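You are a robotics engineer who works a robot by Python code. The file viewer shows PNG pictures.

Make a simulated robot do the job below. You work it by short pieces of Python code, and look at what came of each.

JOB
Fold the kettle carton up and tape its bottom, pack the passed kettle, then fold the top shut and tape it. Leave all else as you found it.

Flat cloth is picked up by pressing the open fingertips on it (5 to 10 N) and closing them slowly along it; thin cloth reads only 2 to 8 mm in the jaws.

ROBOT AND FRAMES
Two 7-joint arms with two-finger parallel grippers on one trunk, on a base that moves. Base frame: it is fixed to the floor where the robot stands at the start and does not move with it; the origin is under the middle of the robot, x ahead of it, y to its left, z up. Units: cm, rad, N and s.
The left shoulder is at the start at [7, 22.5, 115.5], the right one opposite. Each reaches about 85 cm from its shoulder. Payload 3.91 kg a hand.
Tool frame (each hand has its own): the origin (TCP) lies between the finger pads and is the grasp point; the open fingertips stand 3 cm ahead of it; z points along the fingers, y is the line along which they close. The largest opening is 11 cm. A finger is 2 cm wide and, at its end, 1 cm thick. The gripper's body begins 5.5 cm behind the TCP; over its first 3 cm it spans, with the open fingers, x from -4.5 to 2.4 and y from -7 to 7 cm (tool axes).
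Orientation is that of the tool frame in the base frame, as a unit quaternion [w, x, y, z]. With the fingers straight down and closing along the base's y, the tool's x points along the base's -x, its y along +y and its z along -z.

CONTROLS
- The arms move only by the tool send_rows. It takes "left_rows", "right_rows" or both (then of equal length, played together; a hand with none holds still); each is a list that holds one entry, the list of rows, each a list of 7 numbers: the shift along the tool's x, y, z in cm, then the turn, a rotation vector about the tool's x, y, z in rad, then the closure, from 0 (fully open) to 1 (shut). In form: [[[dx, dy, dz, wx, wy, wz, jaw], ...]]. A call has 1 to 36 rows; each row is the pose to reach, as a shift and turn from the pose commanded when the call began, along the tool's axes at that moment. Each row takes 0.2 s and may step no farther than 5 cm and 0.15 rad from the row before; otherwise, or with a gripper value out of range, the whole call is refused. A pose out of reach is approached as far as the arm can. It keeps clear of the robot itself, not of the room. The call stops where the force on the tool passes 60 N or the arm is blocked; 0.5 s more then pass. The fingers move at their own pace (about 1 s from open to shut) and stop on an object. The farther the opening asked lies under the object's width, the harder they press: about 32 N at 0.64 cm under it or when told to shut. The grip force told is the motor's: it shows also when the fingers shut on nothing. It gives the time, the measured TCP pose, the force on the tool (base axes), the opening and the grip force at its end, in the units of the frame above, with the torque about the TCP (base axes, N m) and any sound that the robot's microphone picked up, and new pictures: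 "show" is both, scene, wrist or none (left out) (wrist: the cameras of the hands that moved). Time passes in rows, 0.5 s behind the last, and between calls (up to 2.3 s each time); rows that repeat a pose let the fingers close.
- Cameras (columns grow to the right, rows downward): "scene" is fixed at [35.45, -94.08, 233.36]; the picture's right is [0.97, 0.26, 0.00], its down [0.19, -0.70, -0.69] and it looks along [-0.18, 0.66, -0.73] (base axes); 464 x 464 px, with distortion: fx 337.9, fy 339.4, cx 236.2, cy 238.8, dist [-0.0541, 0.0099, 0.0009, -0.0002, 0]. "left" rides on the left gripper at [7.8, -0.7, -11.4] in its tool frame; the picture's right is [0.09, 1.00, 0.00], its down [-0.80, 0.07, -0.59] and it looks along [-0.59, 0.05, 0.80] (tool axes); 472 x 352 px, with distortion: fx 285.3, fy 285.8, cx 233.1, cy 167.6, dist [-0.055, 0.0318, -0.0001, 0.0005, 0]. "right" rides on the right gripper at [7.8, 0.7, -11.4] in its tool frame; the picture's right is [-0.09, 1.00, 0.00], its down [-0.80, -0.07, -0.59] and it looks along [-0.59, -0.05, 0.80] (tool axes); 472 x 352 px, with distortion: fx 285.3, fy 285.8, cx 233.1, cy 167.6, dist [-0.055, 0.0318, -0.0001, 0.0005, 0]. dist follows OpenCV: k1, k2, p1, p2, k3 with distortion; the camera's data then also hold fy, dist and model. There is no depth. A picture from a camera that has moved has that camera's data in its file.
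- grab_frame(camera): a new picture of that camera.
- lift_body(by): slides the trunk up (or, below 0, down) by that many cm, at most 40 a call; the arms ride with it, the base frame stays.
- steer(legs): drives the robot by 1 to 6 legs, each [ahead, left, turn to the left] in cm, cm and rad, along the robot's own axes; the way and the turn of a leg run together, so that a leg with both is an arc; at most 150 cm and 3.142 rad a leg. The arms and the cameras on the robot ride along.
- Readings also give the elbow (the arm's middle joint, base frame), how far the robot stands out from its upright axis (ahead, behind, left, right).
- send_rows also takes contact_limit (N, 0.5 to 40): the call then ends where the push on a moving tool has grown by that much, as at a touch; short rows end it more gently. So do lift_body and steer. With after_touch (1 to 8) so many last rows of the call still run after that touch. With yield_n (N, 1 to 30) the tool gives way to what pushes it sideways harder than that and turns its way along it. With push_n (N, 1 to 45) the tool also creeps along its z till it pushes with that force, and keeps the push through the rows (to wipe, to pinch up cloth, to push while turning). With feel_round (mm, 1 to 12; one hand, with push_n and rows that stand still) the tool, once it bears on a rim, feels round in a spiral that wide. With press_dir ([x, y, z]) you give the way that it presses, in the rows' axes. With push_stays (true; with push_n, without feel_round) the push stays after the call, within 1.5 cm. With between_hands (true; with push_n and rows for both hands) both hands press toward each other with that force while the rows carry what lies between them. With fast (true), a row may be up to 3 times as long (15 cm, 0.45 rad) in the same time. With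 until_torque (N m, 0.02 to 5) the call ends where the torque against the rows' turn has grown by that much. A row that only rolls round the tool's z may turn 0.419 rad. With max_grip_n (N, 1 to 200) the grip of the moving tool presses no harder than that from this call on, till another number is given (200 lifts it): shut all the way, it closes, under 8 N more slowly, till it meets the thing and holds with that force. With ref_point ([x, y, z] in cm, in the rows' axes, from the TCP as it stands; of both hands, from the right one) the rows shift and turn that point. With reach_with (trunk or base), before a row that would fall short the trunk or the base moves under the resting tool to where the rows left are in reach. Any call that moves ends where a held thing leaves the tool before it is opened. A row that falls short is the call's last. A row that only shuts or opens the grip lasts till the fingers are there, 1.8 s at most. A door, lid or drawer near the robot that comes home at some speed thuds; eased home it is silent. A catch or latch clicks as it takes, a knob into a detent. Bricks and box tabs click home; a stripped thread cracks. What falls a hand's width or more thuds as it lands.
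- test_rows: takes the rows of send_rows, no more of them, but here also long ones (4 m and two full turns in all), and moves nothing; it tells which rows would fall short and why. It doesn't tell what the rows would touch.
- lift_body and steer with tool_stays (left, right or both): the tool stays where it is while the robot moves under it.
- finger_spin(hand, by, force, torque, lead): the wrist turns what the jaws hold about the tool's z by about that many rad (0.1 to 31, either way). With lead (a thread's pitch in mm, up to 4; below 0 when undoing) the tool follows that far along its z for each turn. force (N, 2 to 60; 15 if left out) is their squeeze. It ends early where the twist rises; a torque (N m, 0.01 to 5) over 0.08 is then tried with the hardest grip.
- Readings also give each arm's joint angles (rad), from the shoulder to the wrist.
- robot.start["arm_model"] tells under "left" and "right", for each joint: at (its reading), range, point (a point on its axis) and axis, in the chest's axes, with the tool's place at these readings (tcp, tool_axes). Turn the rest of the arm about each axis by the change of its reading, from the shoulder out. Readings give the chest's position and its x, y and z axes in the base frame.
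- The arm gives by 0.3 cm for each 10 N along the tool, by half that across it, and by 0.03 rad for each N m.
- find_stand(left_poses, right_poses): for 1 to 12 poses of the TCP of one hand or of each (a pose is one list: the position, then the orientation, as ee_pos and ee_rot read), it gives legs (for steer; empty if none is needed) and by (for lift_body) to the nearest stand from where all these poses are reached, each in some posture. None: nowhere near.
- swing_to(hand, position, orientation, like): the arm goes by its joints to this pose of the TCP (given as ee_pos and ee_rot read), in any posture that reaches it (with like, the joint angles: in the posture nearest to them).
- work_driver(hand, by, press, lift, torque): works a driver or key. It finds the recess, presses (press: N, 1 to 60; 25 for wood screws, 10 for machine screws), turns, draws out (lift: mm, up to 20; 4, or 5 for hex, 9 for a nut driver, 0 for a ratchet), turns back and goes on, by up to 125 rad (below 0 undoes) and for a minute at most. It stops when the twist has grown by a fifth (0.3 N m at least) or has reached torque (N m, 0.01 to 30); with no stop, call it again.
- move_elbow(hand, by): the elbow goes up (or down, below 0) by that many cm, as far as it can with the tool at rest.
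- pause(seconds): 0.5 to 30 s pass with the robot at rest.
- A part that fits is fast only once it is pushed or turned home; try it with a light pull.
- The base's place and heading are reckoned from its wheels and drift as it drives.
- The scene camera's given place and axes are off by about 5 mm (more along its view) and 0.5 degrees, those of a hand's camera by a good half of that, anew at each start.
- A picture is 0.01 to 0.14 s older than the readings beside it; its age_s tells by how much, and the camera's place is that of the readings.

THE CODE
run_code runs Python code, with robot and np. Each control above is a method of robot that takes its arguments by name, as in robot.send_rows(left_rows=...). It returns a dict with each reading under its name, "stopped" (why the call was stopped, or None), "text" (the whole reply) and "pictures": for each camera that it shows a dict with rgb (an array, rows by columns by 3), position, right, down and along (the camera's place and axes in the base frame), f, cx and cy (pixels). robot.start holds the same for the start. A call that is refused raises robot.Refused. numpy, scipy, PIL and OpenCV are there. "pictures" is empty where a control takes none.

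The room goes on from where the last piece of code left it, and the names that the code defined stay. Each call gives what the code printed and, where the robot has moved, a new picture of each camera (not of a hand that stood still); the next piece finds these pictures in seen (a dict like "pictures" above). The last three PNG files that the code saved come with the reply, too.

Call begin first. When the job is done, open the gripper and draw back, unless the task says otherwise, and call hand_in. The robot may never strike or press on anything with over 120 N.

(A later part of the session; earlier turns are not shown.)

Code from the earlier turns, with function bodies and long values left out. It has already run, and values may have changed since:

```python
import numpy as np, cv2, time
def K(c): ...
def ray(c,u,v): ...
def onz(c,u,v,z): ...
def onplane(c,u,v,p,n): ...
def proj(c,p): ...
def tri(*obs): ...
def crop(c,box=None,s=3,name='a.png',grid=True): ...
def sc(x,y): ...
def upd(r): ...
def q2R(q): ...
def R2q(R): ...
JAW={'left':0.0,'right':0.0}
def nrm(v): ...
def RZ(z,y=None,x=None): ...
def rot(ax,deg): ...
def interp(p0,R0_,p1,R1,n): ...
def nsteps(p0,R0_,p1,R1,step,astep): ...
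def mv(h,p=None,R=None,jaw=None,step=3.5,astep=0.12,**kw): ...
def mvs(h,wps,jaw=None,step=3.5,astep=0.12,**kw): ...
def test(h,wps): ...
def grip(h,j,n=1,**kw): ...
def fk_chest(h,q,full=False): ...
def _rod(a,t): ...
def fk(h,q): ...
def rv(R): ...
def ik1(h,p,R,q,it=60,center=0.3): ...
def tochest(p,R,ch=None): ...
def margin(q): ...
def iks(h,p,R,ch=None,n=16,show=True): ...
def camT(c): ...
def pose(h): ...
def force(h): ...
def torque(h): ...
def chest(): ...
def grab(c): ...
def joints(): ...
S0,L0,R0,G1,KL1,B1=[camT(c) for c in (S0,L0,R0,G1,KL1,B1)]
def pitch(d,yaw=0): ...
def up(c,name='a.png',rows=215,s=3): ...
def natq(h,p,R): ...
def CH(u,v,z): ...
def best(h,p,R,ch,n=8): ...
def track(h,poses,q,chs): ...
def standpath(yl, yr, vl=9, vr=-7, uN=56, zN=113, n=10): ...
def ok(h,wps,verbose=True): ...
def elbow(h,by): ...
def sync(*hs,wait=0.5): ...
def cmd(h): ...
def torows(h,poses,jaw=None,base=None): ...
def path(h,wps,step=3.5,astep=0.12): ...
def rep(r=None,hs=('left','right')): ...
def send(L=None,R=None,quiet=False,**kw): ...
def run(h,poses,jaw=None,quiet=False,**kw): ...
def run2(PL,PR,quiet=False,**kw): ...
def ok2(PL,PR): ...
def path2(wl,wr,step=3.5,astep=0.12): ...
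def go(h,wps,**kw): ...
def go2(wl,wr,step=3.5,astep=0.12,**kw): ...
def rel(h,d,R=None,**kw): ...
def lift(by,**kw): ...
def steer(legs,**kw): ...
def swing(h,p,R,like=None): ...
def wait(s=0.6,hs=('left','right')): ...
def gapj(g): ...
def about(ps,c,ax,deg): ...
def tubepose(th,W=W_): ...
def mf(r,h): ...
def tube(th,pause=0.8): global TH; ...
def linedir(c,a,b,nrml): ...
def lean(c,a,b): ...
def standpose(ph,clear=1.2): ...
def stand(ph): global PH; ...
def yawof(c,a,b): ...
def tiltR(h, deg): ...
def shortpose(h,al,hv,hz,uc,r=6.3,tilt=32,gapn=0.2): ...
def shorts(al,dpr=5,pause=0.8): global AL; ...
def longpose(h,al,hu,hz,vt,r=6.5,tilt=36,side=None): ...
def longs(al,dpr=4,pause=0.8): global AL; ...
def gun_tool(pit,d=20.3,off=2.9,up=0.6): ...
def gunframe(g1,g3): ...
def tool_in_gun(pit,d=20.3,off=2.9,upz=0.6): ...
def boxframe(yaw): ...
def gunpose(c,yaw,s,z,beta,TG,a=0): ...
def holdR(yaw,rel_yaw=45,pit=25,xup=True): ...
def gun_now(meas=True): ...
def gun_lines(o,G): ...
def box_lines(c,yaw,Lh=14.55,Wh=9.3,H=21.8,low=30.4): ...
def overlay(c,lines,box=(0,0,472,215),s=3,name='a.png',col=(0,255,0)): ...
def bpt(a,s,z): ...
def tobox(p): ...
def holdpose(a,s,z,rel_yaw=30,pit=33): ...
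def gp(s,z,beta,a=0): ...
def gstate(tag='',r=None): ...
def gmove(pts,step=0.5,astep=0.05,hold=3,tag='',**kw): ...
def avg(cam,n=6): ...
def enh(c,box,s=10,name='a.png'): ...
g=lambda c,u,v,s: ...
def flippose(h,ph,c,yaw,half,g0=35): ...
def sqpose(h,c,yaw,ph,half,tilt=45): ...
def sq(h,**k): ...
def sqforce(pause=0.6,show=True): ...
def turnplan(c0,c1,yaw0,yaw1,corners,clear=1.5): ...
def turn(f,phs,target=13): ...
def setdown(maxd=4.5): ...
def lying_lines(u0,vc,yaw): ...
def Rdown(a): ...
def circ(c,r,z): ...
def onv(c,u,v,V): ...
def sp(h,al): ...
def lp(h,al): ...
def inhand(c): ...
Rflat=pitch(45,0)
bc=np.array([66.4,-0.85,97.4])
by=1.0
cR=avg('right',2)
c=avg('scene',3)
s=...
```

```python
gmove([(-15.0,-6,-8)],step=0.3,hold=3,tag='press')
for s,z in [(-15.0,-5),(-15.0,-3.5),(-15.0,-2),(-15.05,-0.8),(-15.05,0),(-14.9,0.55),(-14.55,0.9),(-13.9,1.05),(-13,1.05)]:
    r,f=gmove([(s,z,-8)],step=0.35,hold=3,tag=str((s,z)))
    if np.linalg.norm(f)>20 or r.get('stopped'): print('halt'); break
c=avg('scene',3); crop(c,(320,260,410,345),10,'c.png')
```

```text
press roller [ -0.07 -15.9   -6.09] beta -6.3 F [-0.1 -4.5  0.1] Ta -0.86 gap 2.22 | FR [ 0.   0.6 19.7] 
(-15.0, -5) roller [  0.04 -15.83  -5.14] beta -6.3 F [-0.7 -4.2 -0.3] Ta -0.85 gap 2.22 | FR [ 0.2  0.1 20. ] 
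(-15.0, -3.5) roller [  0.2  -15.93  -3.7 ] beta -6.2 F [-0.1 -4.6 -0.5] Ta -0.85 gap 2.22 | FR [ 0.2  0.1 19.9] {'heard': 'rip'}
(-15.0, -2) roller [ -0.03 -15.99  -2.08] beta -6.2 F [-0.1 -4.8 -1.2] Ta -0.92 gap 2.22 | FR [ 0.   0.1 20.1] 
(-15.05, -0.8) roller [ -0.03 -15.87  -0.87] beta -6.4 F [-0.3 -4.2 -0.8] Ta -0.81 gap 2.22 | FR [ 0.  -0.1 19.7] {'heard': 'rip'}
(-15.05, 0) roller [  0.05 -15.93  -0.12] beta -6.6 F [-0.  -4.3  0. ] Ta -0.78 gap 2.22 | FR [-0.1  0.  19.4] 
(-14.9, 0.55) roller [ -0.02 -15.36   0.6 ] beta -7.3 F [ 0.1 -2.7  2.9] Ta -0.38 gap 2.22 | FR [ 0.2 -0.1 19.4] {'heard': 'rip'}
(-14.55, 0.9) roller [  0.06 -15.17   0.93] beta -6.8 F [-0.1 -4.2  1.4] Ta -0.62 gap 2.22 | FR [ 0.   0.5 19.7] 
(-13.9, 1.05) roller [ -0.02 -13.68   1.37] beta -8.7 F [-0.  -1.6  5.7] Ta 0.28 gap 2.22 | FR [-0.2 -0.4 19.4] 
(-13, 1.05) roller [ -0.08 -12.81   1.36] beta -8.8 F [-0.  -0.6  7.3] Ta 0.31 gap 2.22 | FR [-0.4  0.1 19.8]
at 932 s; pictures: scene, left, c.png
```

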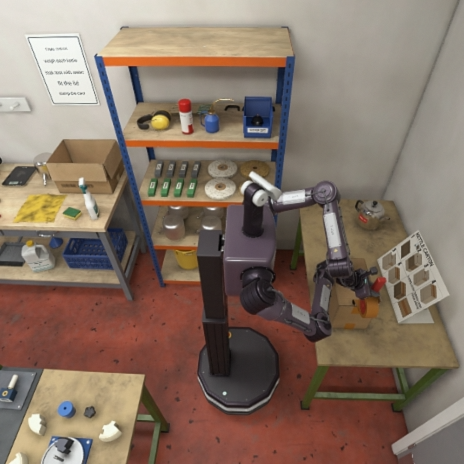

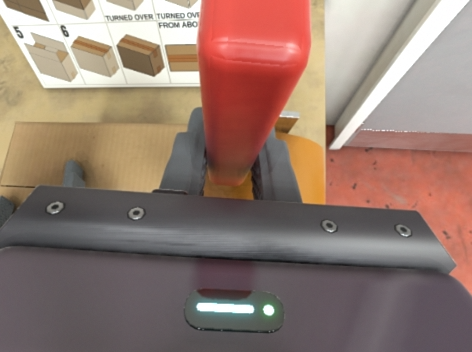

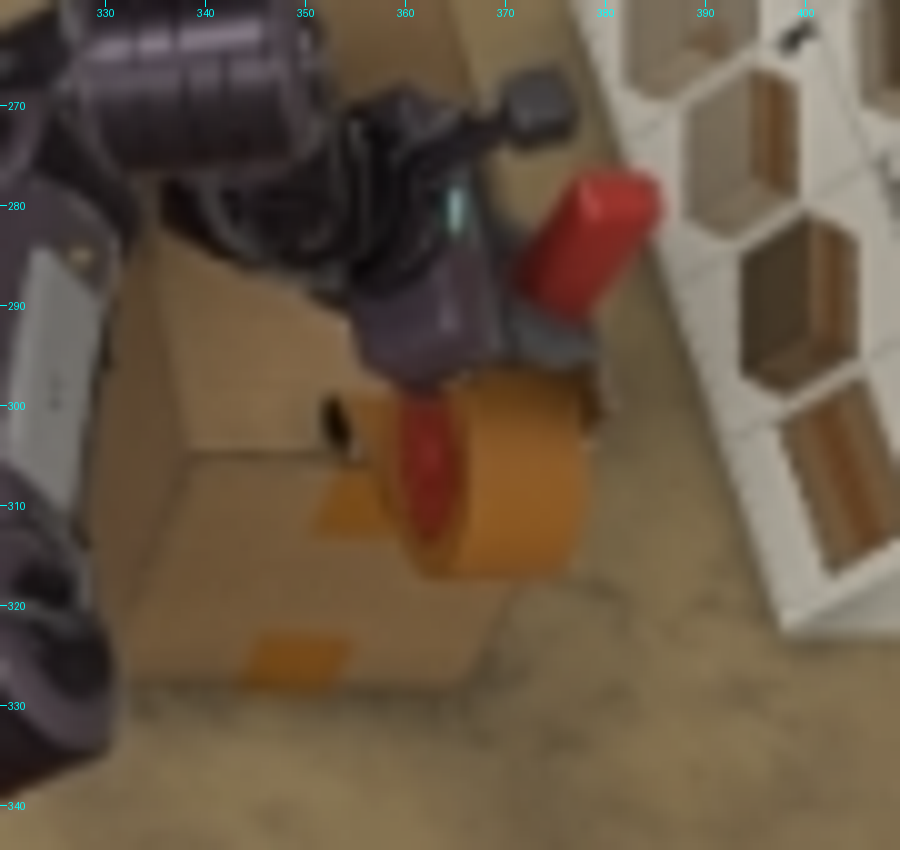

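```python
zc=1.0
for s,b in [(-12,-7),(-11,-6),(-9.5,-4),(-8,-2),(-6.5,0)]:
    r,f=gmove([(s,zc,b)],step=0.4,hold=3,tag=str((s,round(zc,2))))
    if np.linalg.norm(f)>22 or r.get('stopped'): print('halt'); break
    zc+=float(np.clip(0.02*(f[2]-8.5),-0.1,0.15))
joints()
c=avg('scene',3); crop(c,(320,250,410,335),10,'c.png')
cR=avg('right',2); crop(cR,(0,0,472,215),2,'b.png')
```

```text
(-12, 1.0) roller [ -0.06 -11.86   1.42] beta -7.9 F [-0.4 -0.4  7.8] Ta 0.35 gap 2.22 | FR [-0.4  0.2 19.7] {'heard': 'rip'}
(-11, 0.99) roller [  0.1  -10.8    1.41] beta -6.7 F [-0.1 -0.7  9.4] Ta 0.40 gap 2.22 | FR [-0.2 -0.2 19.5] 
(-9.5, 1.01) roller [-0.01 -9.17  1.39] beta -4.6 F [ 0.5 -0.5  5.9] Ta 0.22 gap 2.22 | FR [-0.1  0.  19.5] {'heard': 'rip'}
(-8, 0.95) roller [-0.11 -7.81  1.44] beta -2.8 F [-0.1 -1.  10.3] Ta 0.26 gap 2.22 | FR [ 0.3  0.2 19.3] 
(-6.5, 0.99) roller [ 0.04 -6.24  1.51] beta -0.6 F [-0.2 -0.9  7.8] Ta 0.15 gap 2.22 | FR [ 0.2 -0.2 19.7] {'heard': 'rip'}
left [ 2.1   0.23 -2.06  1.92 -1.16 -0.52  0.1 ] elbow [ 44.  14. 150.]
right [ 0.87  0.09 -1.57  1.37  0.11 -0.83 -1.99] elbow [ 41. -37. 117.]
base [ 10.79 -13.99] hd 0.63 chest [ 10.99 -14.38 136.1 ] [-85.6, 8.4]
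at 941 s; pictures: scene, left, c.png, b.png
```

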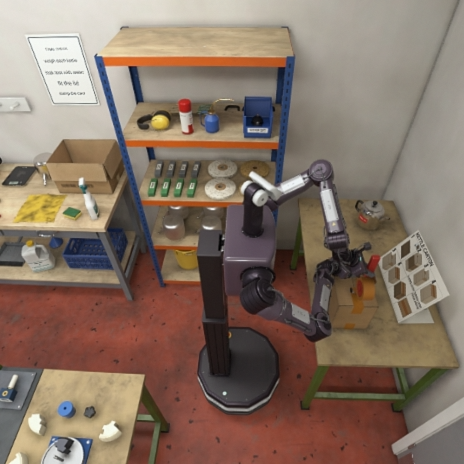

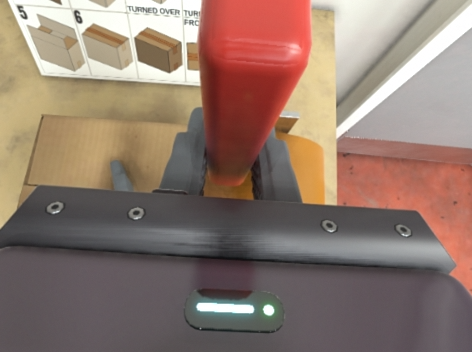

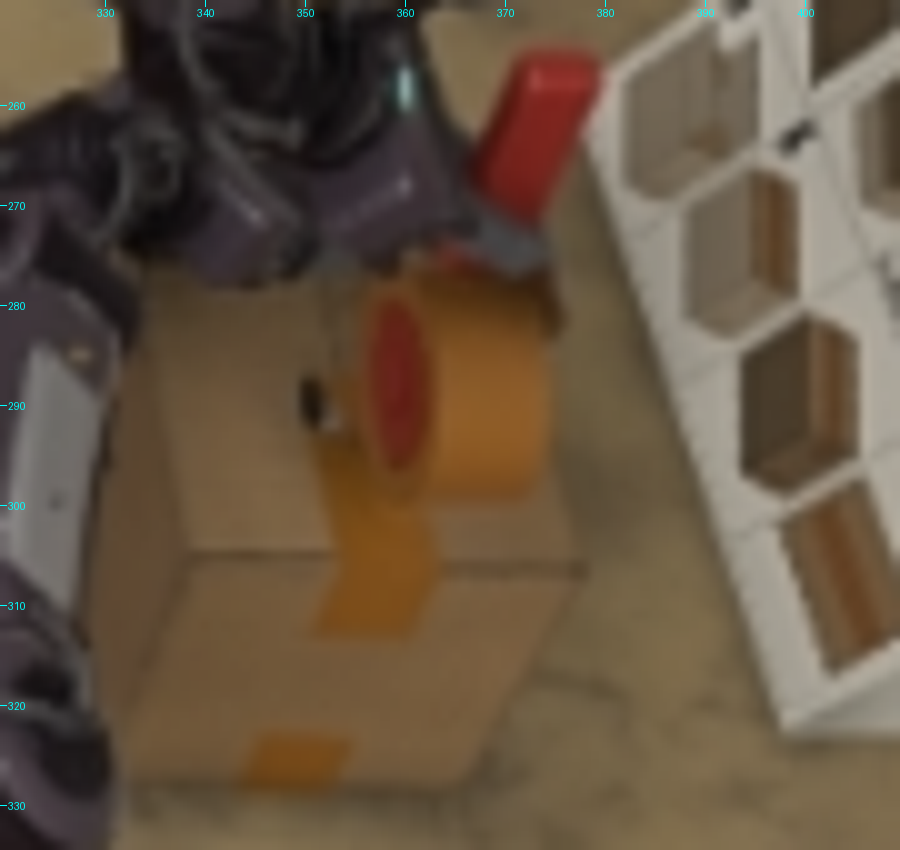

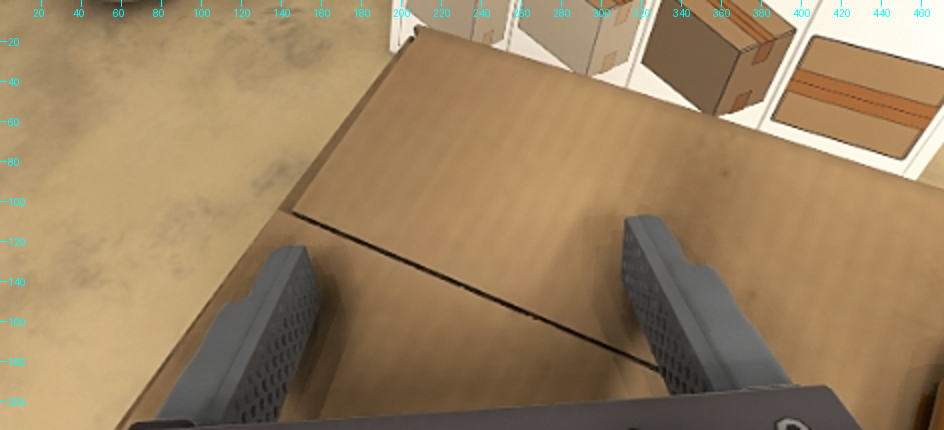

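```python
for z in (-0.3,0.3,1.2):
    go('right',[holdpose(0,7,z)],step=0.4,quiet=True); r=upd(robot.pause(seconds=0.6)); gstate('lift %.1f'%z,r)
JAW['right']=gapj(8)
go('right',[holdpose(-6.6,5,1.2,15)],step=1.2)
for z in (0.3,-0.2,-0.5,-0.8,-1.0,-1.2):
    go('right',[holdpose(-6.6,5,z,15)],step=0.4,quiet=True); r=upd(robot.pause(seconds=0.7)); f=mf(r,'right'); gstate('press %.1f'%z,r)
    if f[2]>18.5: break
ZH=z; joints()
cR=avg('right',2); overlay(cR,box_lines(bc,by,H=21.5,low=21.5)+gun_lines(*gun_now()),(0,0,472,215),2,'b.png')
print(ok('left',[gp(s,z,b) for s,z,b in [(5,1,10),(13.5,1,22),(15,0.5,45),(15.4,-2,60),(15.3,-6,72),(15.3,-5.5,41),(23,-5,45)]]))
```

```text
lift -0.3 roller [ 0.12 -6.27  1.47] beta -0.3 F [ 0.1 -0.8  8. ] Ta 0.17 gap 2.22 | FR [ 0.1  0.5 10.6] 
lift 0.3 roller [ 0.11 -6.23  1.47] beta -0.4 F [-0.7 -1.3  8.6] Ta 0.21 gap 2.22 | FR [-0.2  0.1  0.4] 
lift 1.2 roller [ 0.11 -6.25  1.47] beta -0.3 F [-0.2 -0.8  8.9] Ta 0.21 gap 2.22 | FR [ 0.2 -0.3  0. ] 
R p [ 57.83   3.7  100.77] z [ 0.81  0.23 -0.54] x [0.52 0.14 0.84] F [-0.1 -0.3  0.6] T [-0.04  0.01  0.  ] gap 8.05 g 0.0
press 0.3 roller [ 0.02 -6.23  1.37] beta -0.3 F [-0.1 -1.   9. ] Ta 0.21 gap 2.22 | FR [-0.   0.   2.1] 
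press -0.2 roller [ 0.02 -6.2   1.37] beta -0.4 F [ 0.1 -1.1  8.3] Ta 0.19 gap 2.22 | FR [-0.1 -0.  13. ] 
press -0.5 roller [ 0.14 -6.11  1.4 ] beta -0.5 F [ 0.6 -0.9  8.2] Ta 0.22 gap 2.22 | FR [-0.1 -0.3 17.5] 
press -0.8 roller [-0.   -6.24  1.44] beta -0.5 F [ 0.3 -0.7  7.8] Ta 0.23 gap 2.22 | FR [-0.   0.2 26. ] 
left [ 2.1   0.23 -2.06  1.92 -1.15 -0.52  0.09] elbow [ 43.  14. 150.]
right [ 0.94  0.03 -1.84  1.51  0.45 -1.25 -1.89] elbow [ 42. -35. 118.]
base [ 10.79 -13.99] hd 0.63 chest [ 11.09 -14.34 136.1 ] [-85.6, 8.4]
True
at 953 s; pictures: scene, right, b.png
```

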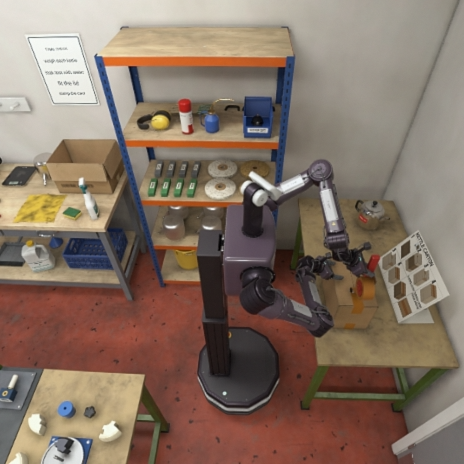

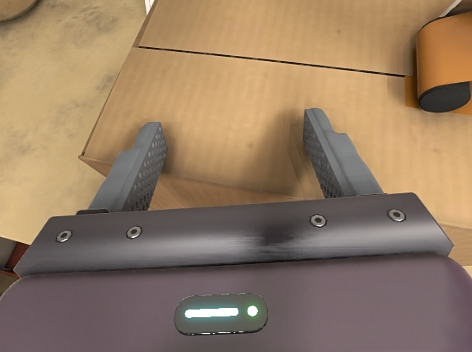

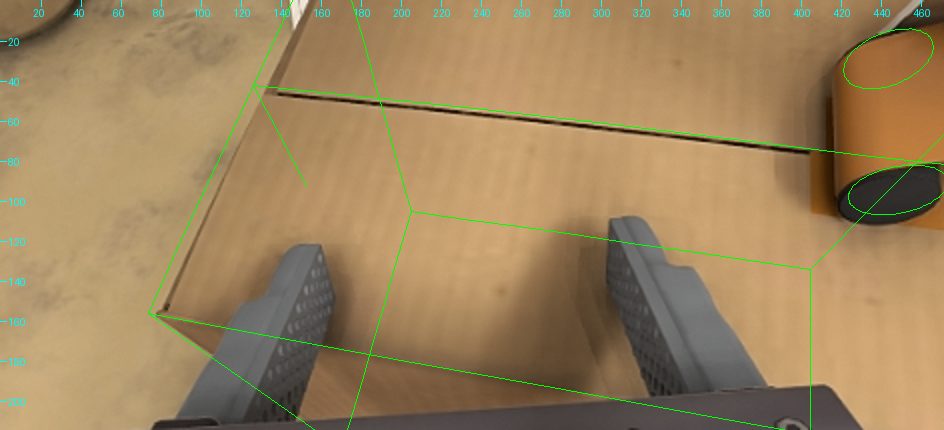

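```python
go('right',[holdpose(-6.6,5,-0.6,15)],step=0.4,quiet=True)
for s in (-5,-3.5,-2,-0.5,1,2.5,4,5.5,7,8.5,10,11.5,12.5,13.5):
    b=(s+6.5)/20*22
    r,f=gmove([(s,zc,b)],step=0.4,hold=3,tag=str((s,round(zc,2))))
    if np.linalg.norm(f)>22 or r.get('stopped') or r['short']: print('halt'); break
    zc+=float(np.clip(0.02*(f[2]-8.5),-0.1,0.15))
joints()
c=avg('scene',3); crop(c,(310,220,410,335),8,'c.png')
cR=avg('right',2); crop(cR,(0,0,472,215),2,'b.png')
```

```text
(-5, 0.97) roller [-0.01 -5.04  1.32] beta 1.2 F [-0.4 -1.   9.3] Ta 0.14 gap 2.22 | FR [ 0.1 -0.5 21.5] 
(-3.5, 0.99) roller [-0.08 -3.38  1.39] beta 3.2 F [-0.5 -1.1  9.9] Ta 0.09 gap 2.22 | FR [ 0.4 -0.1 20.7] {'heard': 'rip'}
(-2, 1.02) roller [ 0.07 -1.93  1.34] beta 4.6 F [ 0.  -0.8  7. ] Ta 0.07 gap 2.22 | FR [-0.1  0.  21.1] {'heard': 'rip'}
(-0.5, 0.99) roller [ 0.2  -0.38  1.35] beta 6.2 F [-0.4 -1.   8.9] Ta -0.01 gap 2.22 | FR [ 0.3  0.3 21.1] 
(1, 1.0) roller [0.12 1.11 1.24] beta 8.4 F [-0.2 -0.9  9.2] Ta -0.05 gap 2.22 | FR [ 0.7 -0.  21.3] {'heard': 'rip'}
(2.5, 1.01) roller [-0.05  2.7   1.29] beta 9.9 F [-0.3 -0.5  6.6] Ta 0.07 gap 2.22 | FR [ 0.3  0.3 21.3] {'heard': 'rip'}
(4, 0.97) roller [0.13 4.13 1.29] beta 11.6 F [ 0.2 -0.8  8. ] Ta -0.13 gap 2.22 | FR [ 0.1 -0.1 21.6] 
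(5.5, 0.96) roller [0.03 5.46 1.24] beta 13.5 F [ 0.  -1.4 10.7] Ta -0.22 gap 2.22 | FR [ 0.4  0.  21. ] {'heard': 'rip'}
(7, 1.01) roller [0.1  6.93 1.31] beta 15.0 F [-0.2 -0.6  6.9] Ta -0.11 gap 2.22 | FR [-0.2  0.1 21.4] 
(8.5, 0.97) roller [0.26 8.48 1.25] beta 17.0 F [-0.3 -0.2  9.2] Ta -0.15 gap 2.22 | FR [ 0.1  0.  21.4] {'heard': 'rip'}
(10, 0.99) roller [0.14 9.79 1.38] beta 18.9 F [-0.  -1.   9.1] Ta -0.33 gap 2.22 | FR [ 0.3  0.2 21.4] {'heard': 'rip'}
(11.5, 1.0) roller [-0.01 11.41  1.38] beta 20.4 F [-0.3 -0.9  9.1] Ta -0.40 gap 2.22 | FR [ 0.2 -0.  21.3] 
(12.5, 1.01) roller [ 0.03 12.47  1.32] beta 21.2 F [ 0.1 -0.4  7.5] Ta -0.27 gap 2.22 | FR [-0.  -0.1 21.5] {'heard': 'rip'}
(13.5, 0.99) roller [-0.13 13.47  1.26] beta 22.6 F [ 0.1 -0.8  8.3] Ta -0.32 gap 2.22 | FR [-0.2 -0.1 21.5] 
left [ 2.05  1.51 -2.13  2.1  -0.56 -0.23 -0.93] elbow [ 21.  38. 137.]
right [ 0.93  0.03 -1.83  1.51  0.45 -1.25 -1.89] elbow [ 42. -35. 118.]
base [ 10.79 -13.99] hd 0.63 chest [ 10.89 -14.09 136.  ] [-85.6, 8.4]
at 979 s; pictures: scene, left, c.png, b.png
```

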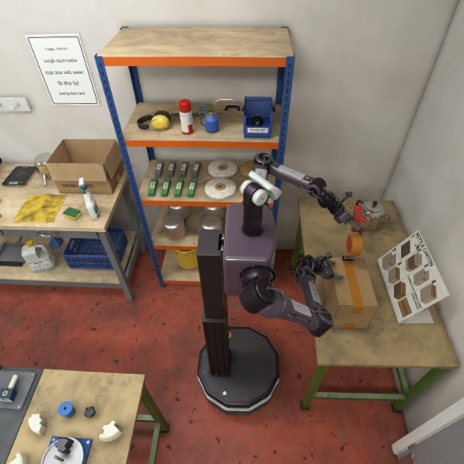

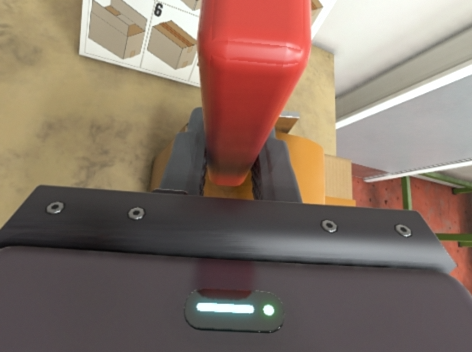

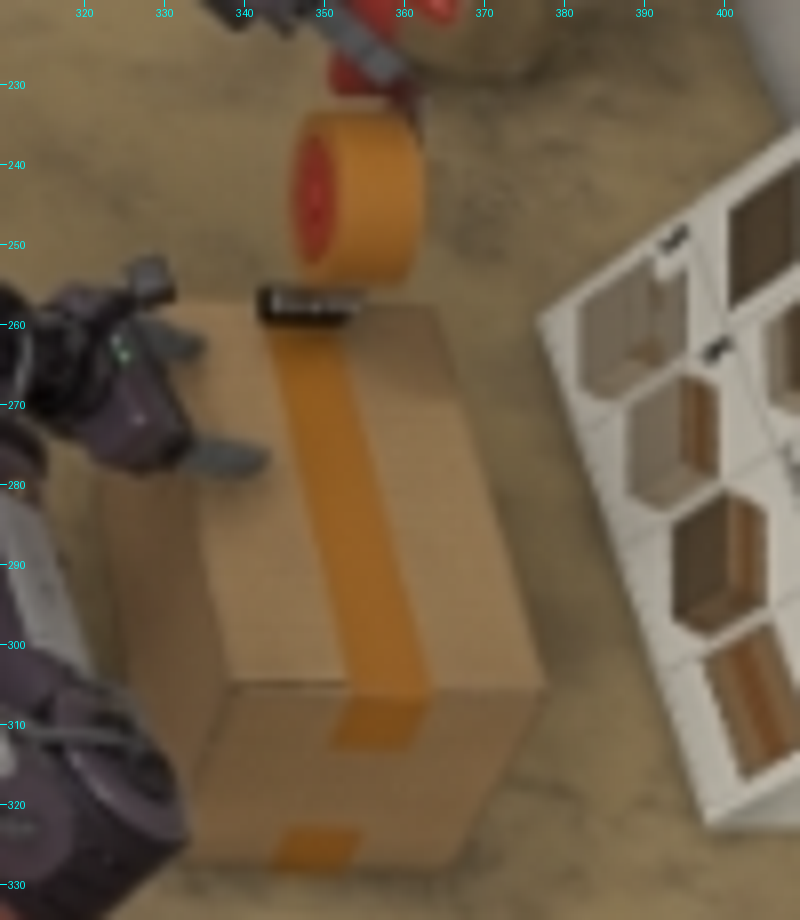

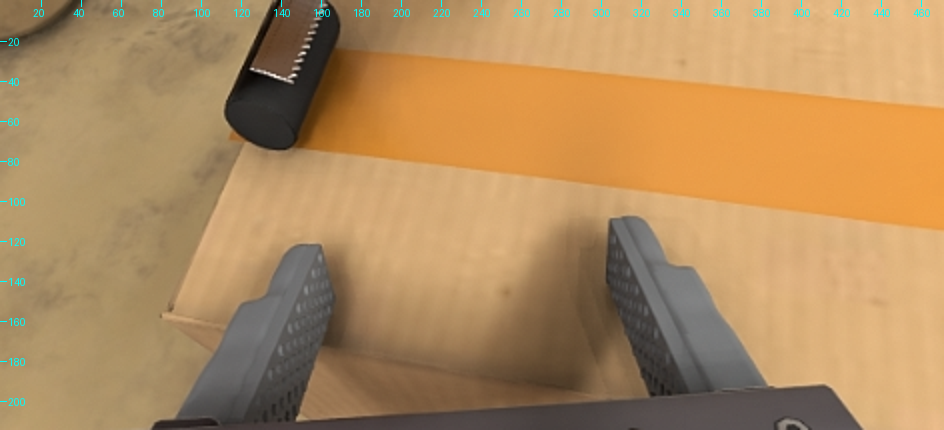

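```python
for s,z,b in [(14.1,0.97,32),(14.7,0.82,43),(15.05,0.5,54),(15.25,0.0,64),(15.3,-0.7,70),(15.3,-1.5,72)]:
    r,f=gmove([(s,z,b)],step=0.35,astep=0.035,hold=4,tag=str((s,z,b)))
    if np.linalg.norm(f)>18 or r.get('stopped') or r['short']: print('halt'); break
joints()
cR=avg('right',2); crop(cR,(0,0,300,215),3,'b.png')
```

```text
(14.1, 0.97, 32) roller [-0.04 14.21  1.22] beta 32.5 F [ 0.  -0.7  5.8] Ta -0.29 gap 2.22 | FR [-0.2  0.  21.5] 
(14.7, 0.82, 43) roller [ 0.   14.62  1.16] beta 44.1 F [ 0.1 -0.4  6.6] Ta -0.58 gap 2.22 | FR [-0.2  0.2 21.5] 
(15.05, 0.5, 54) roller [-0.07 15.82  0.39] beta 53.2 F [-0.1  3.5  5.7] Ta 0.24 gap 2.22 | FR [ 0.1 -0.2 21.9] 
(15.25, 0.0, 64) roller [ 0.08 15.61  0.23] beta 64.6 F [0.5 6.2 9. ] Ta -0.44 gap 2.22 | FR [-0.2  0.  21. ] 
(15.3, -0.7, 70) roller [ 0.16 15.69  0.31] beta 71.3 F [-0.1 10.4 12.7] Ta -0.94 gap 2.22 | FR [-0.   0.2 20.5] 
(15.3, -1.5, 72) roller [ 0.46 15.95 -0.39] beta 73.7 F [ 0.9 12.5 13.9] Ta -1.18 gap 2.24 | FR [ 0.1  0.4 21.2] 
halt
left [ 1.23  1.33 -2.15  1.21  0.83  0.67 -0.11] elbow [ 25.  37. 132.]
right [ 0.94  0.04 -1.82  1.53  0.45 -1.25 -1.9 ] elbow [ 42. -36. 117.]
base [ 10.79 -13.98] hd 0.63 chest [ 10.91 -13.81 135.5 ] [-85.3, 8.7]
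at 997 s; pictures: scene, left, b.png
```

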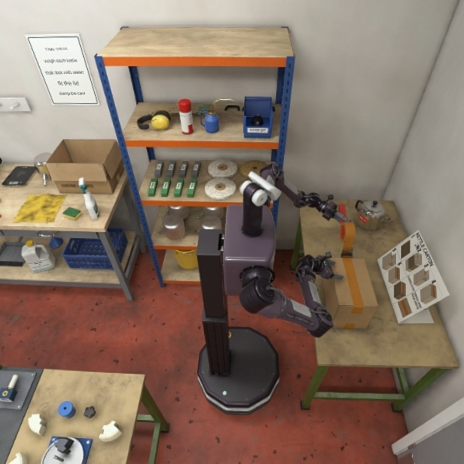

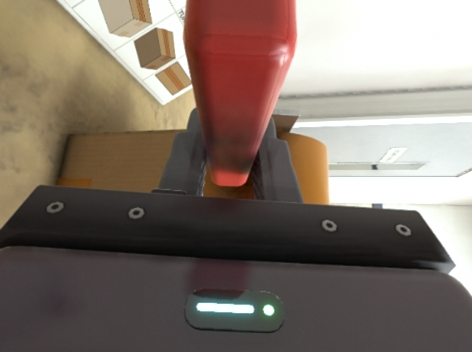

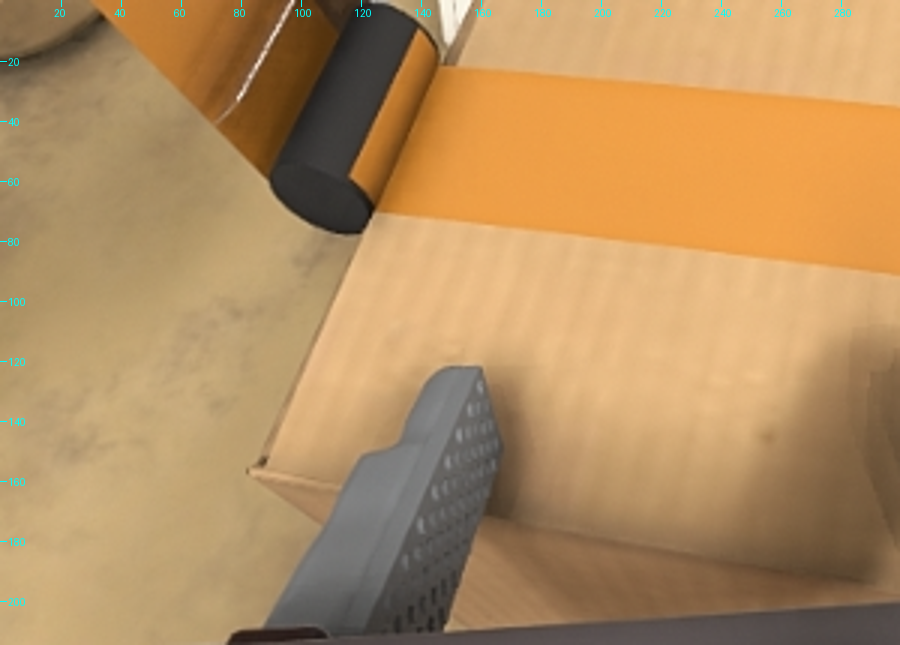

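```python
for s,z,b in [(15.7,-0.9,72),(15.95,-1.1,72),(15.9,-1.6,72)]:
    r,f=gmove([(s,z,b)],step=0.25,astep=0.035,hold=4,tag=str((s,z,b)))
    if np.linalg.norm(f)>20 or r.get('stopped') or r['short']: print('halt'); break
cR=avg('right',2); overlay(cR,gun_lines(*gun_now()),(0,0,300,215),3,'b.png')
c=avg('left',2); crop(c,(130,0,350,215),4,'a.png')
```

```text
(15.7, -0.9, 72) roller [ 0.42 15.96 -0.28] beta 73.1 F [0.4 7.  9.6] Ta -0.74 gap 2.24 | FR [-0.1  0.3 20.8] 
(15.95, -1.1, 72) roller [ 0.2  16.15 -1.22] beta 71.5 F [ 0.1  0.4 -0.2] Ta 0.60 gap 2.21 | FR [ 0.1 -0.2 21.6] 
(15.9, -1.6, 72) roller [ 0.07 16.19 -1.8 ] beta 71.4 F [0.2 4.1 0.3] Ta 0.66 gap 2.21 | FR [-0.2  0.2 21.4] {'heard': 'rip'}
at 1002 s; pictures: scene, left, b.png, a.png
```

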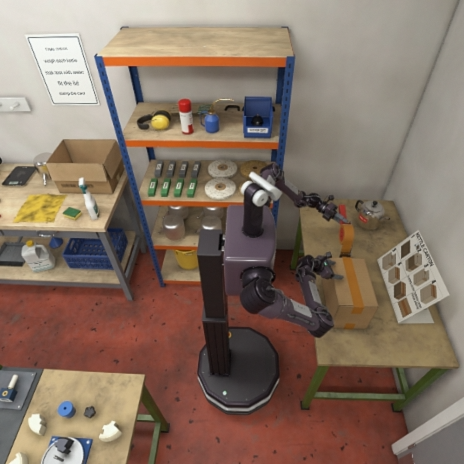

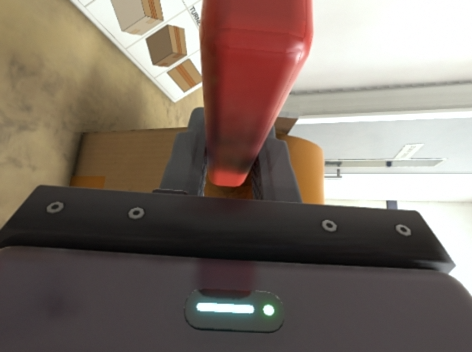

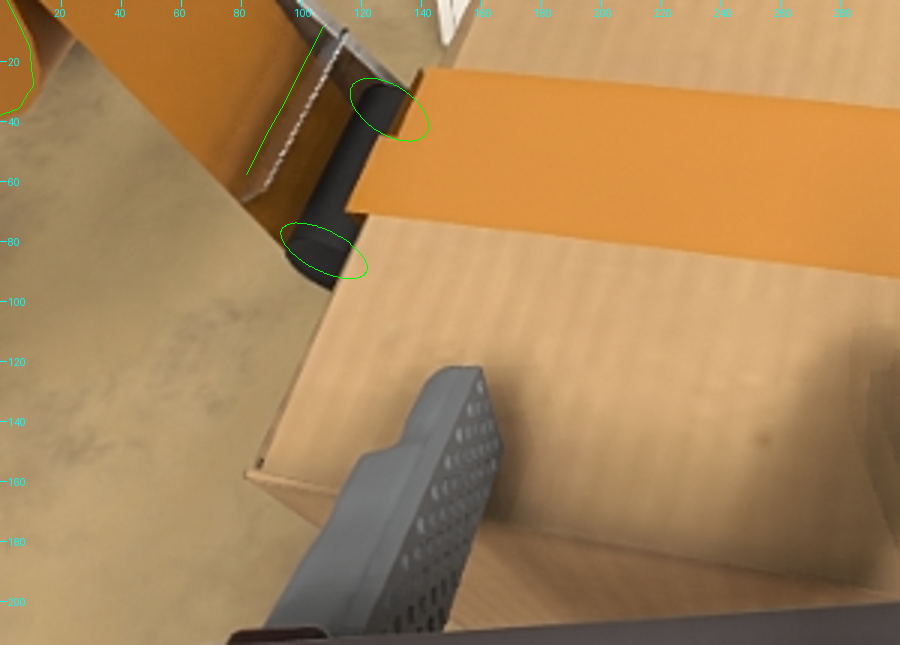

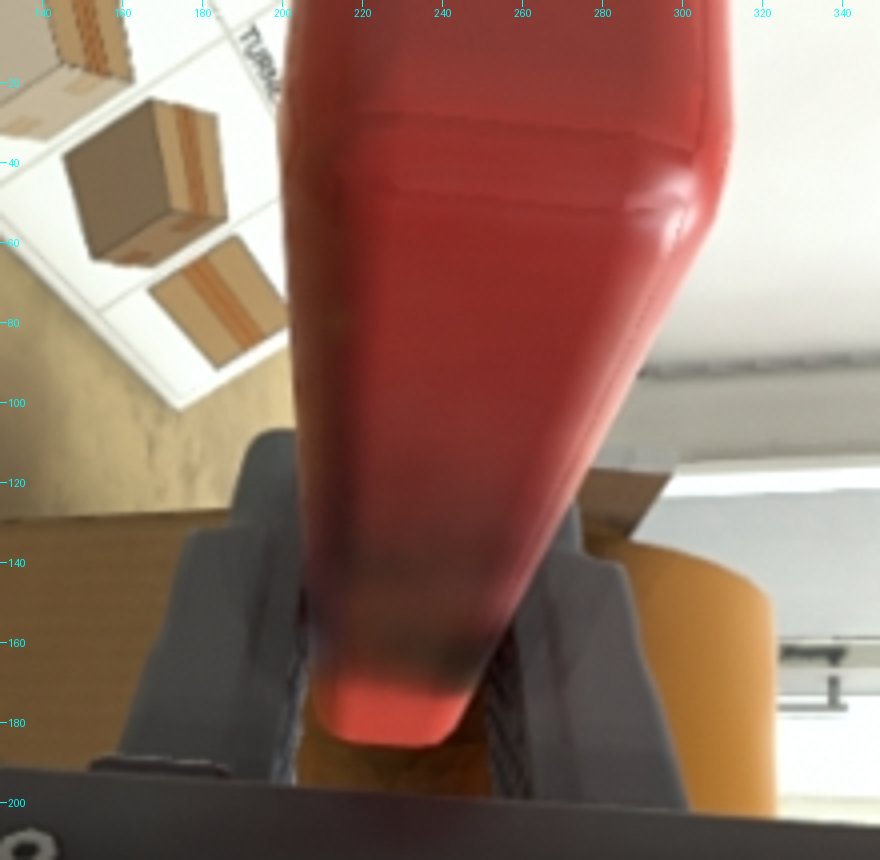

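```python
sc_=15.85
for z in (-2.4,-3.2,-4.0,-4.8,-5.4,-5.9):
    r,f=gmove([(sc_,z,72,0.2)],step=0.3,astep=0.035,hold=4,tag=str((round(sc_,2),z)))
    if np.linalg.norm(f)>18 or r.get('stopped') or r['short']: print('halt'); break
    sc_+=float(np.clip(0.04*(f[1]-5.0),-0.15,0.15))
    if tobox(gun_now()[0])[2]<-5.95: break
cR=avg('right',2); crop(cR,(0,0,300,215),3,'b.png')
c=avg('scene',3); crop(c,(310,200,410,315),8,'c.png')
```

```text
(15.85, -2.4) roller [ 0.3  16.08 -2.56] beta 71.4 F [0.1 3.8 0.1] Ta 0.69 gap 2.21 | FR [-0.1 -0.2 21.6] 
(15.8, -3.2) roller [ 0.22 16.2  -3.33] beta 71.4 F [ 0.   3.6 -0. ] Ta 0.66 gap 2.21 | FR [ 0.1  0.  21.5] {'heard': 'rip'}
(15.75, -4.0) roller [ 0.2  16.12 -4.16] beta 71.4 F [-0.1  3.6 -0.1] Ta 0.64 gap 2.21 | FR [ 0.1  0.2 21.6] 
(15.69, -4.8) roller [ 0.24 16.03 -4.89] beta 71.3 F [0.  4.6 0.3] Ta 0.76 gap 2.21 | FR [ 0.1 -0.3 21.4] {'heard': 'rip'}
(15.68, -5.4) roller [ 0.29 16.13 -5.59] beta 71.2 F [0.2 4.8 0.6] Ta 0.75 gap 2.21 | FR [ 0.3 -0.1 21.6] 
(15.67, -5.9) roller [ 0.31 16.21 -6.07] beta 71.2 F [0.1 4.6 0.2] Ta 0.74 gap 2.21 | FR [ 0.1 -0.  21.4]
at 1011 s; pictures: scene, left, b.png, c.png
```

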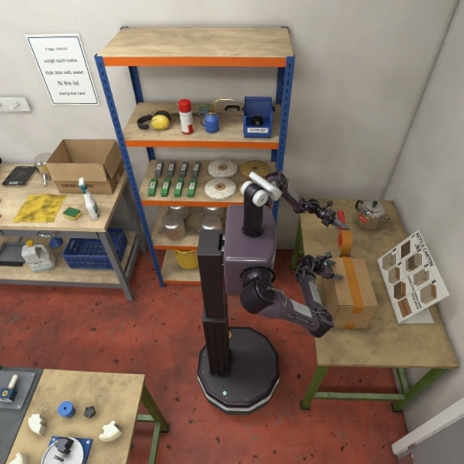

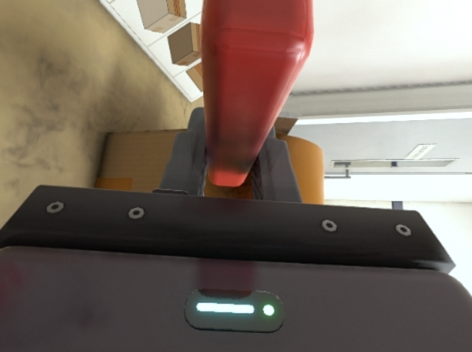

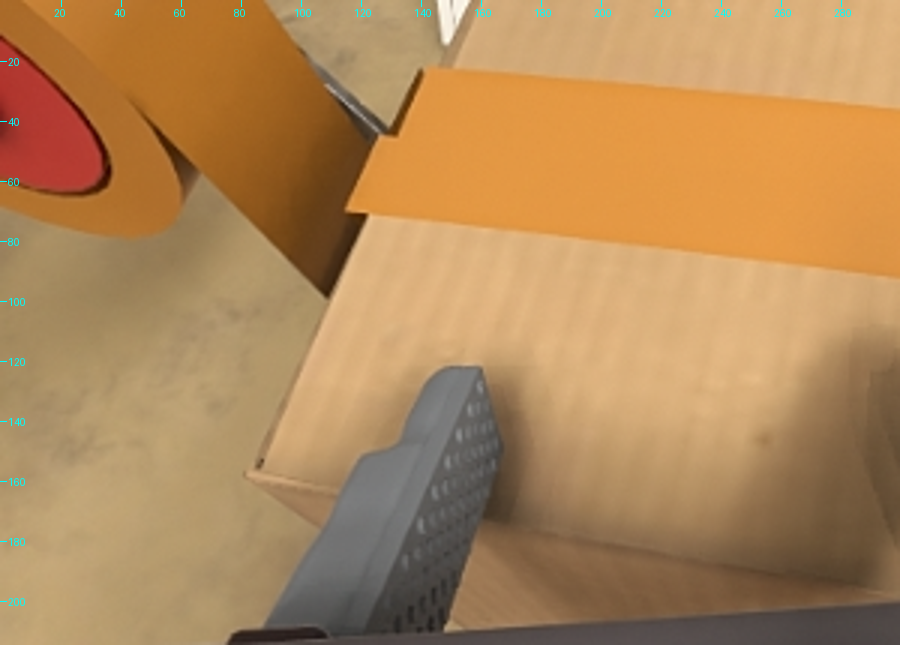

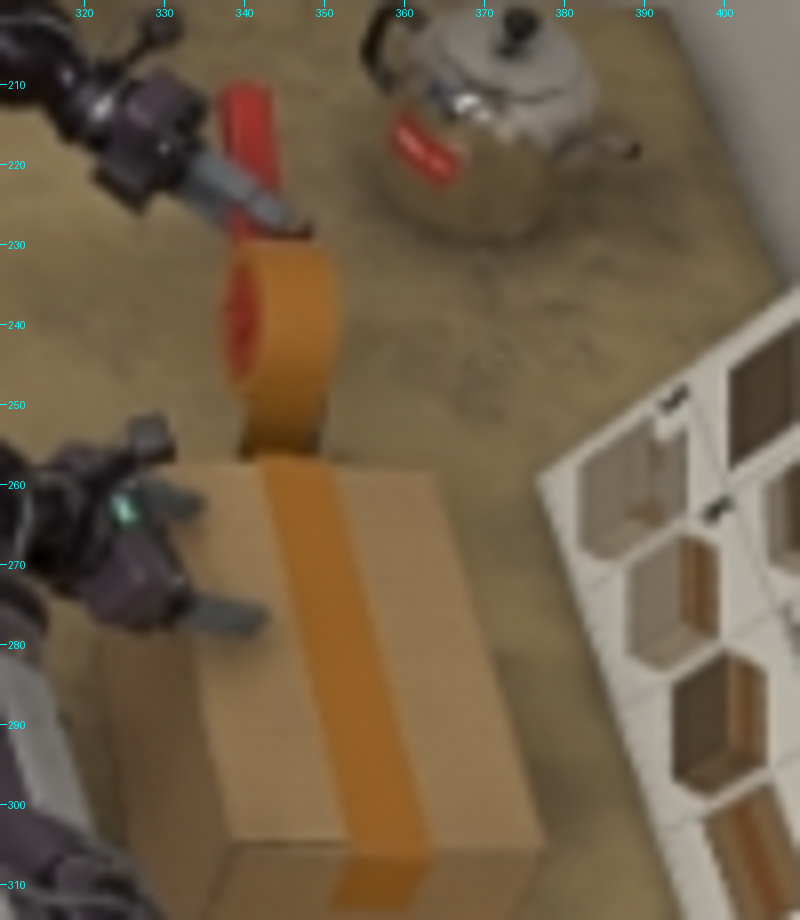

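```python
snap=False
for s,z,b in [(15.6,-5.7,62),(15.5,-5.6,53),(15.4,-5.5,48),(15.35,-5.5,44),(15.3,-5.5,41),(15.3,-5.5,39)]:
    r,f=gmove([(s,z,b,0.2)],step=0.5,astep=0.04,hold=4,tag=str((s,z,b)))
    if 'snap' in str(r.get('heard','')): snap=True; break
    if np.linalg.norm(f)>16 or r.get('stopped') or r['short']: print('halt'); break
print(snap); BC=b
cR=avg('right',2); crop(cR,(0,0,300,215),3,'b.png')
```

```text
(15.6, -5.7, 62) roller [ 0.18 16.03 -6.27] beta 60.7 F [ 0.5  4.9 -0.3] Ta 1.06 gap 2.21 | FR [-0.1  0.1 21.5] 
(15.5, -5.6, 53) roller [ 0.17 16.   -5.92] beta 51.8 F [-0.   4.6 -0.5] Ta 1.12 gap 2.22 | FR [ 0.2 -0.4 21.8] 
(15.4, -5.5, 48) roller [ 0.19 15.96 -5.7 ] beta 46.6 F [-0.2  4.2 -0.2] Ta 1.08 gap 2.22 | FR [-0.  -0.  21.3] 
(15.35, -5.5, 44) roller [ 0.23 15.83 -5.64] beta 42.6 F [ 0.3  4.8 -1.1] Ta 1.17 gap 2.2 | FR [-0.  -0.3 21.8] {'heard': 'snap'}
True
at 1019 s; pictures: scene, left, b.png
```

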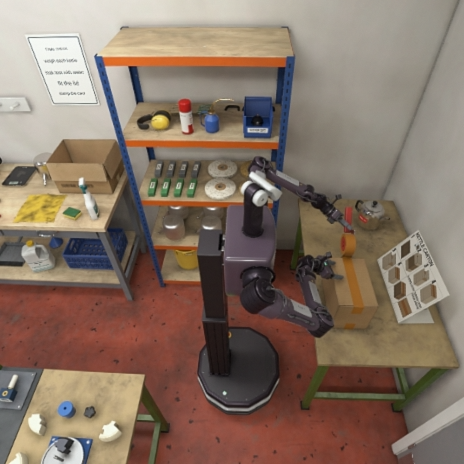

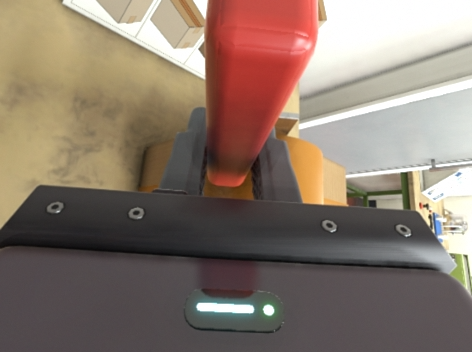

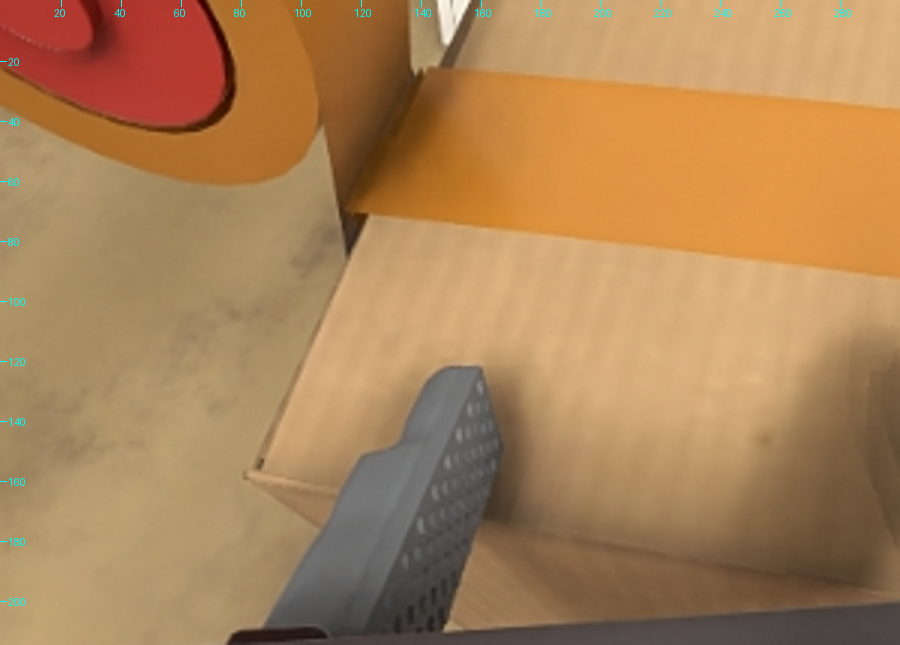

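```python
gmove([(17.5,-5.5,44,0.2)],step=0.4,hold=3,tag='off')
gmove([(24,-5,46,0.2)],step=1.2,hold=3,tag='off')
for z in (0,1.5):
    go('right',[holdpose(-6.6,5,z,15)],step=0.4,quiet=True)
go('right',[holdpose(-9,3,7,15)],step=1.5)
gmove([(27,4,30,0)],step=2,astep=0.1,hold=2,tag='up'); joints()
cR=avg('right',2); crop(cR,(0,0,472,215),2,'b.png')
c=avg('scene',3); crop(c,(310,220,410,335),8,'c.png')
```

```text
off roller [ 0.23 17.37 -5.45] beta 44.2 F [0.2 0.5 0.3] Ta 0.33 gap 2.18 | FR [ 0.  -0.5 21.5] 
off roller [ 0.17 23.96 -4.91] beta 45.9 F [ 0.1 -0.  -0.4] Ta 0.30 gap 2.17 | FR [-0.1 -0.  21.7] 
R p [ 55.54   1.52 106.66] z [ 0.81  0.23 -0.54] x [0.52 0.15 0.84] F [-0.4 -0.1  0. ] T [ 0.01 -0.    0.03] gap 8.05 g 0.1
up roller [ 0.31 26.82  4.18] beta 30.3 F [-0.5 -0.2 -0.1] Ta 0.23 gap 2.17 | FR [-0.2 -0.1 -0.2] 
left [ 1.77  1.7  -1.74  1.76 -0.65  0.26 -1.13] elbow [ 16.  38. 135.]
right [ 1.    0.14 -1.74  1.81  0.39 -1.44 -1.94] elbow [ 43. -39. 119.]
base [ 10.79 -13.99] hd 0.63 chest [ 11.31 -13.79 135.47] [-85.3, 8.7]
at 1028 s; pictures: scene, right, left, b.png, c.png
```

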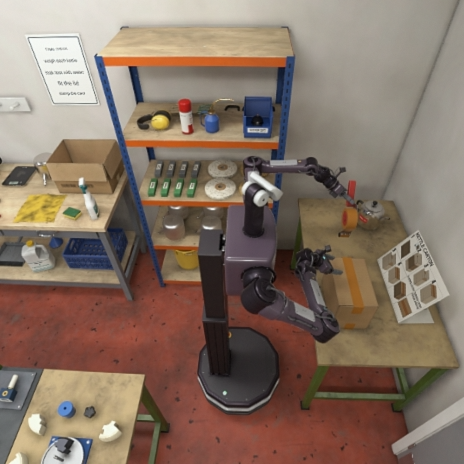

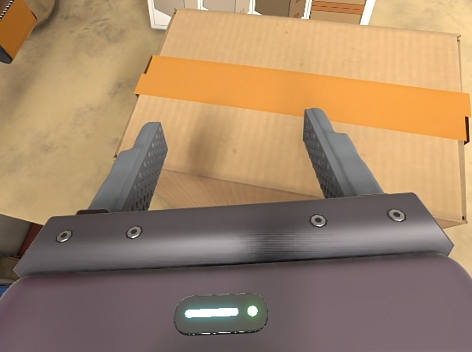

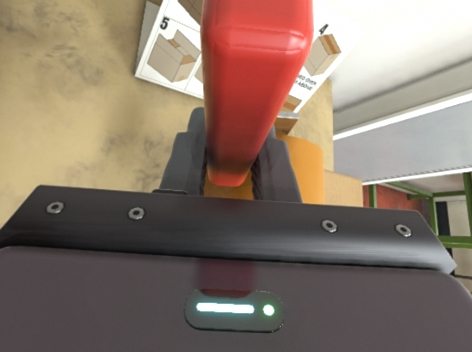

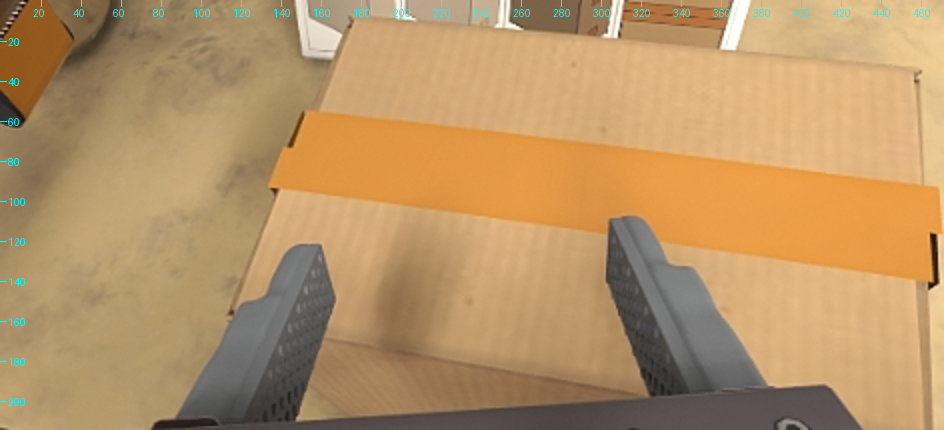

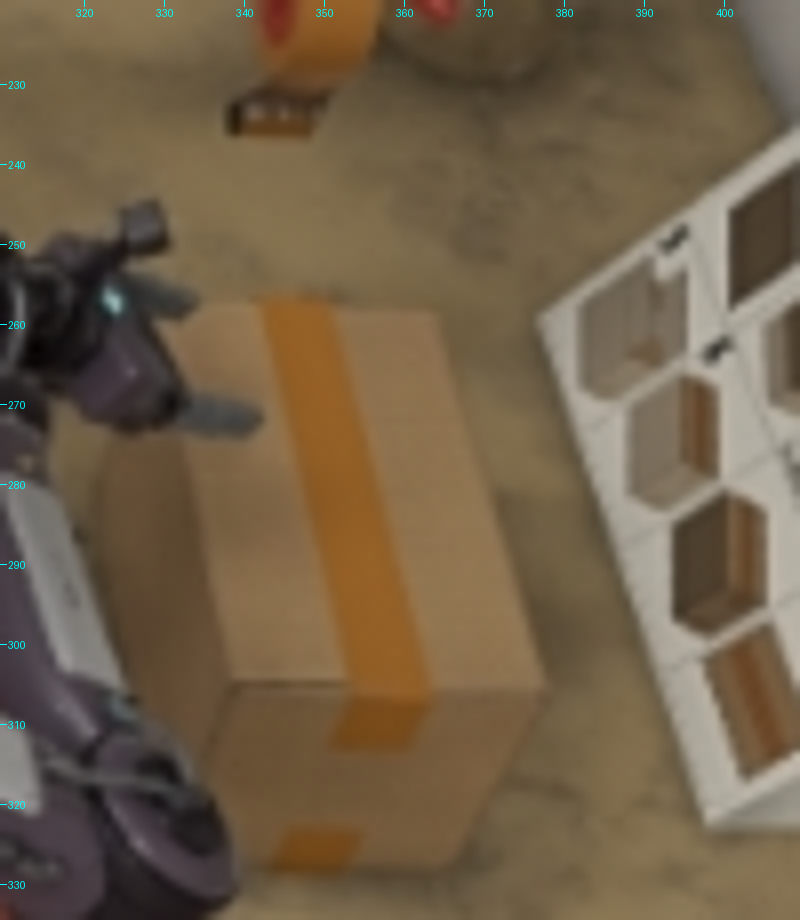

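```python
go('right',[holdpose(-16,-14,14,15)],step=2.5)
go('left',[gp(27,9,5)],step=2.5,astep=0.12)
go('left',[((65,30,126),Rflat@rot([0,0,1],140))],astep=0.14)
go('left',[((63,34,121),Rflat@rot([0,0,1],100))],astep=0.14); joints(); print(gun_now()[0])
cL=avg('left',4); crop(cL,(0,60,220,215),5,'a.png')
crop(S0,(300,270,440,380),7,'b.png')
```

```text
R p [ 48.4  -15.66 113.51] z [ 0.81  0.23 -0.54] x [0.52 0.15 0.84] F [-0.3  1.2 -0.3] T [ 0.01 -0.    0.01] gap 8.05 g 0.1
L p [ 65.53  24.28 126.77] z [ 0.77 -0.04 -0.64] x [0.64 0.08 0.77] F [-0.1 -0.3 -5. ] T [0.12 0.06 0.01] gap 2.17 g 32.3
L p [ 65.02  30.05 125.93] z [ 0.7   0.   -0.71] x [0.54 0.64 0.54] F [-0.2  0.9 -3.8] T [0.22 0.05 0.  ] gap 2.17 g 31.8
L p [ 63.02  33.92 121.04] z [ 0.7  -0.   -0.71] x [0.13 0.98 0.12] F [-0.2  0.2 -3.8] T [0.26 0.21 0.01] gap 2.17 g 32.1
left [ 1.72  1.68 -1.57  1.89 -0.95 -0.12 -0.01] elbow [ 16.  38. 135.]
right [ 1.37  0.69 -2.05  2.5   0.4  -1.52 -1.75] elbow [ 42. -54. 130.]
base [ 10.79 -13.99] hd 0.63 chest [ 11.27 -13.99 135.83] [-85.3, 8.7]
[ 68.    19.71 107.32]
at 1037 s; pictures: scene, right, left, a.png, b.png
```

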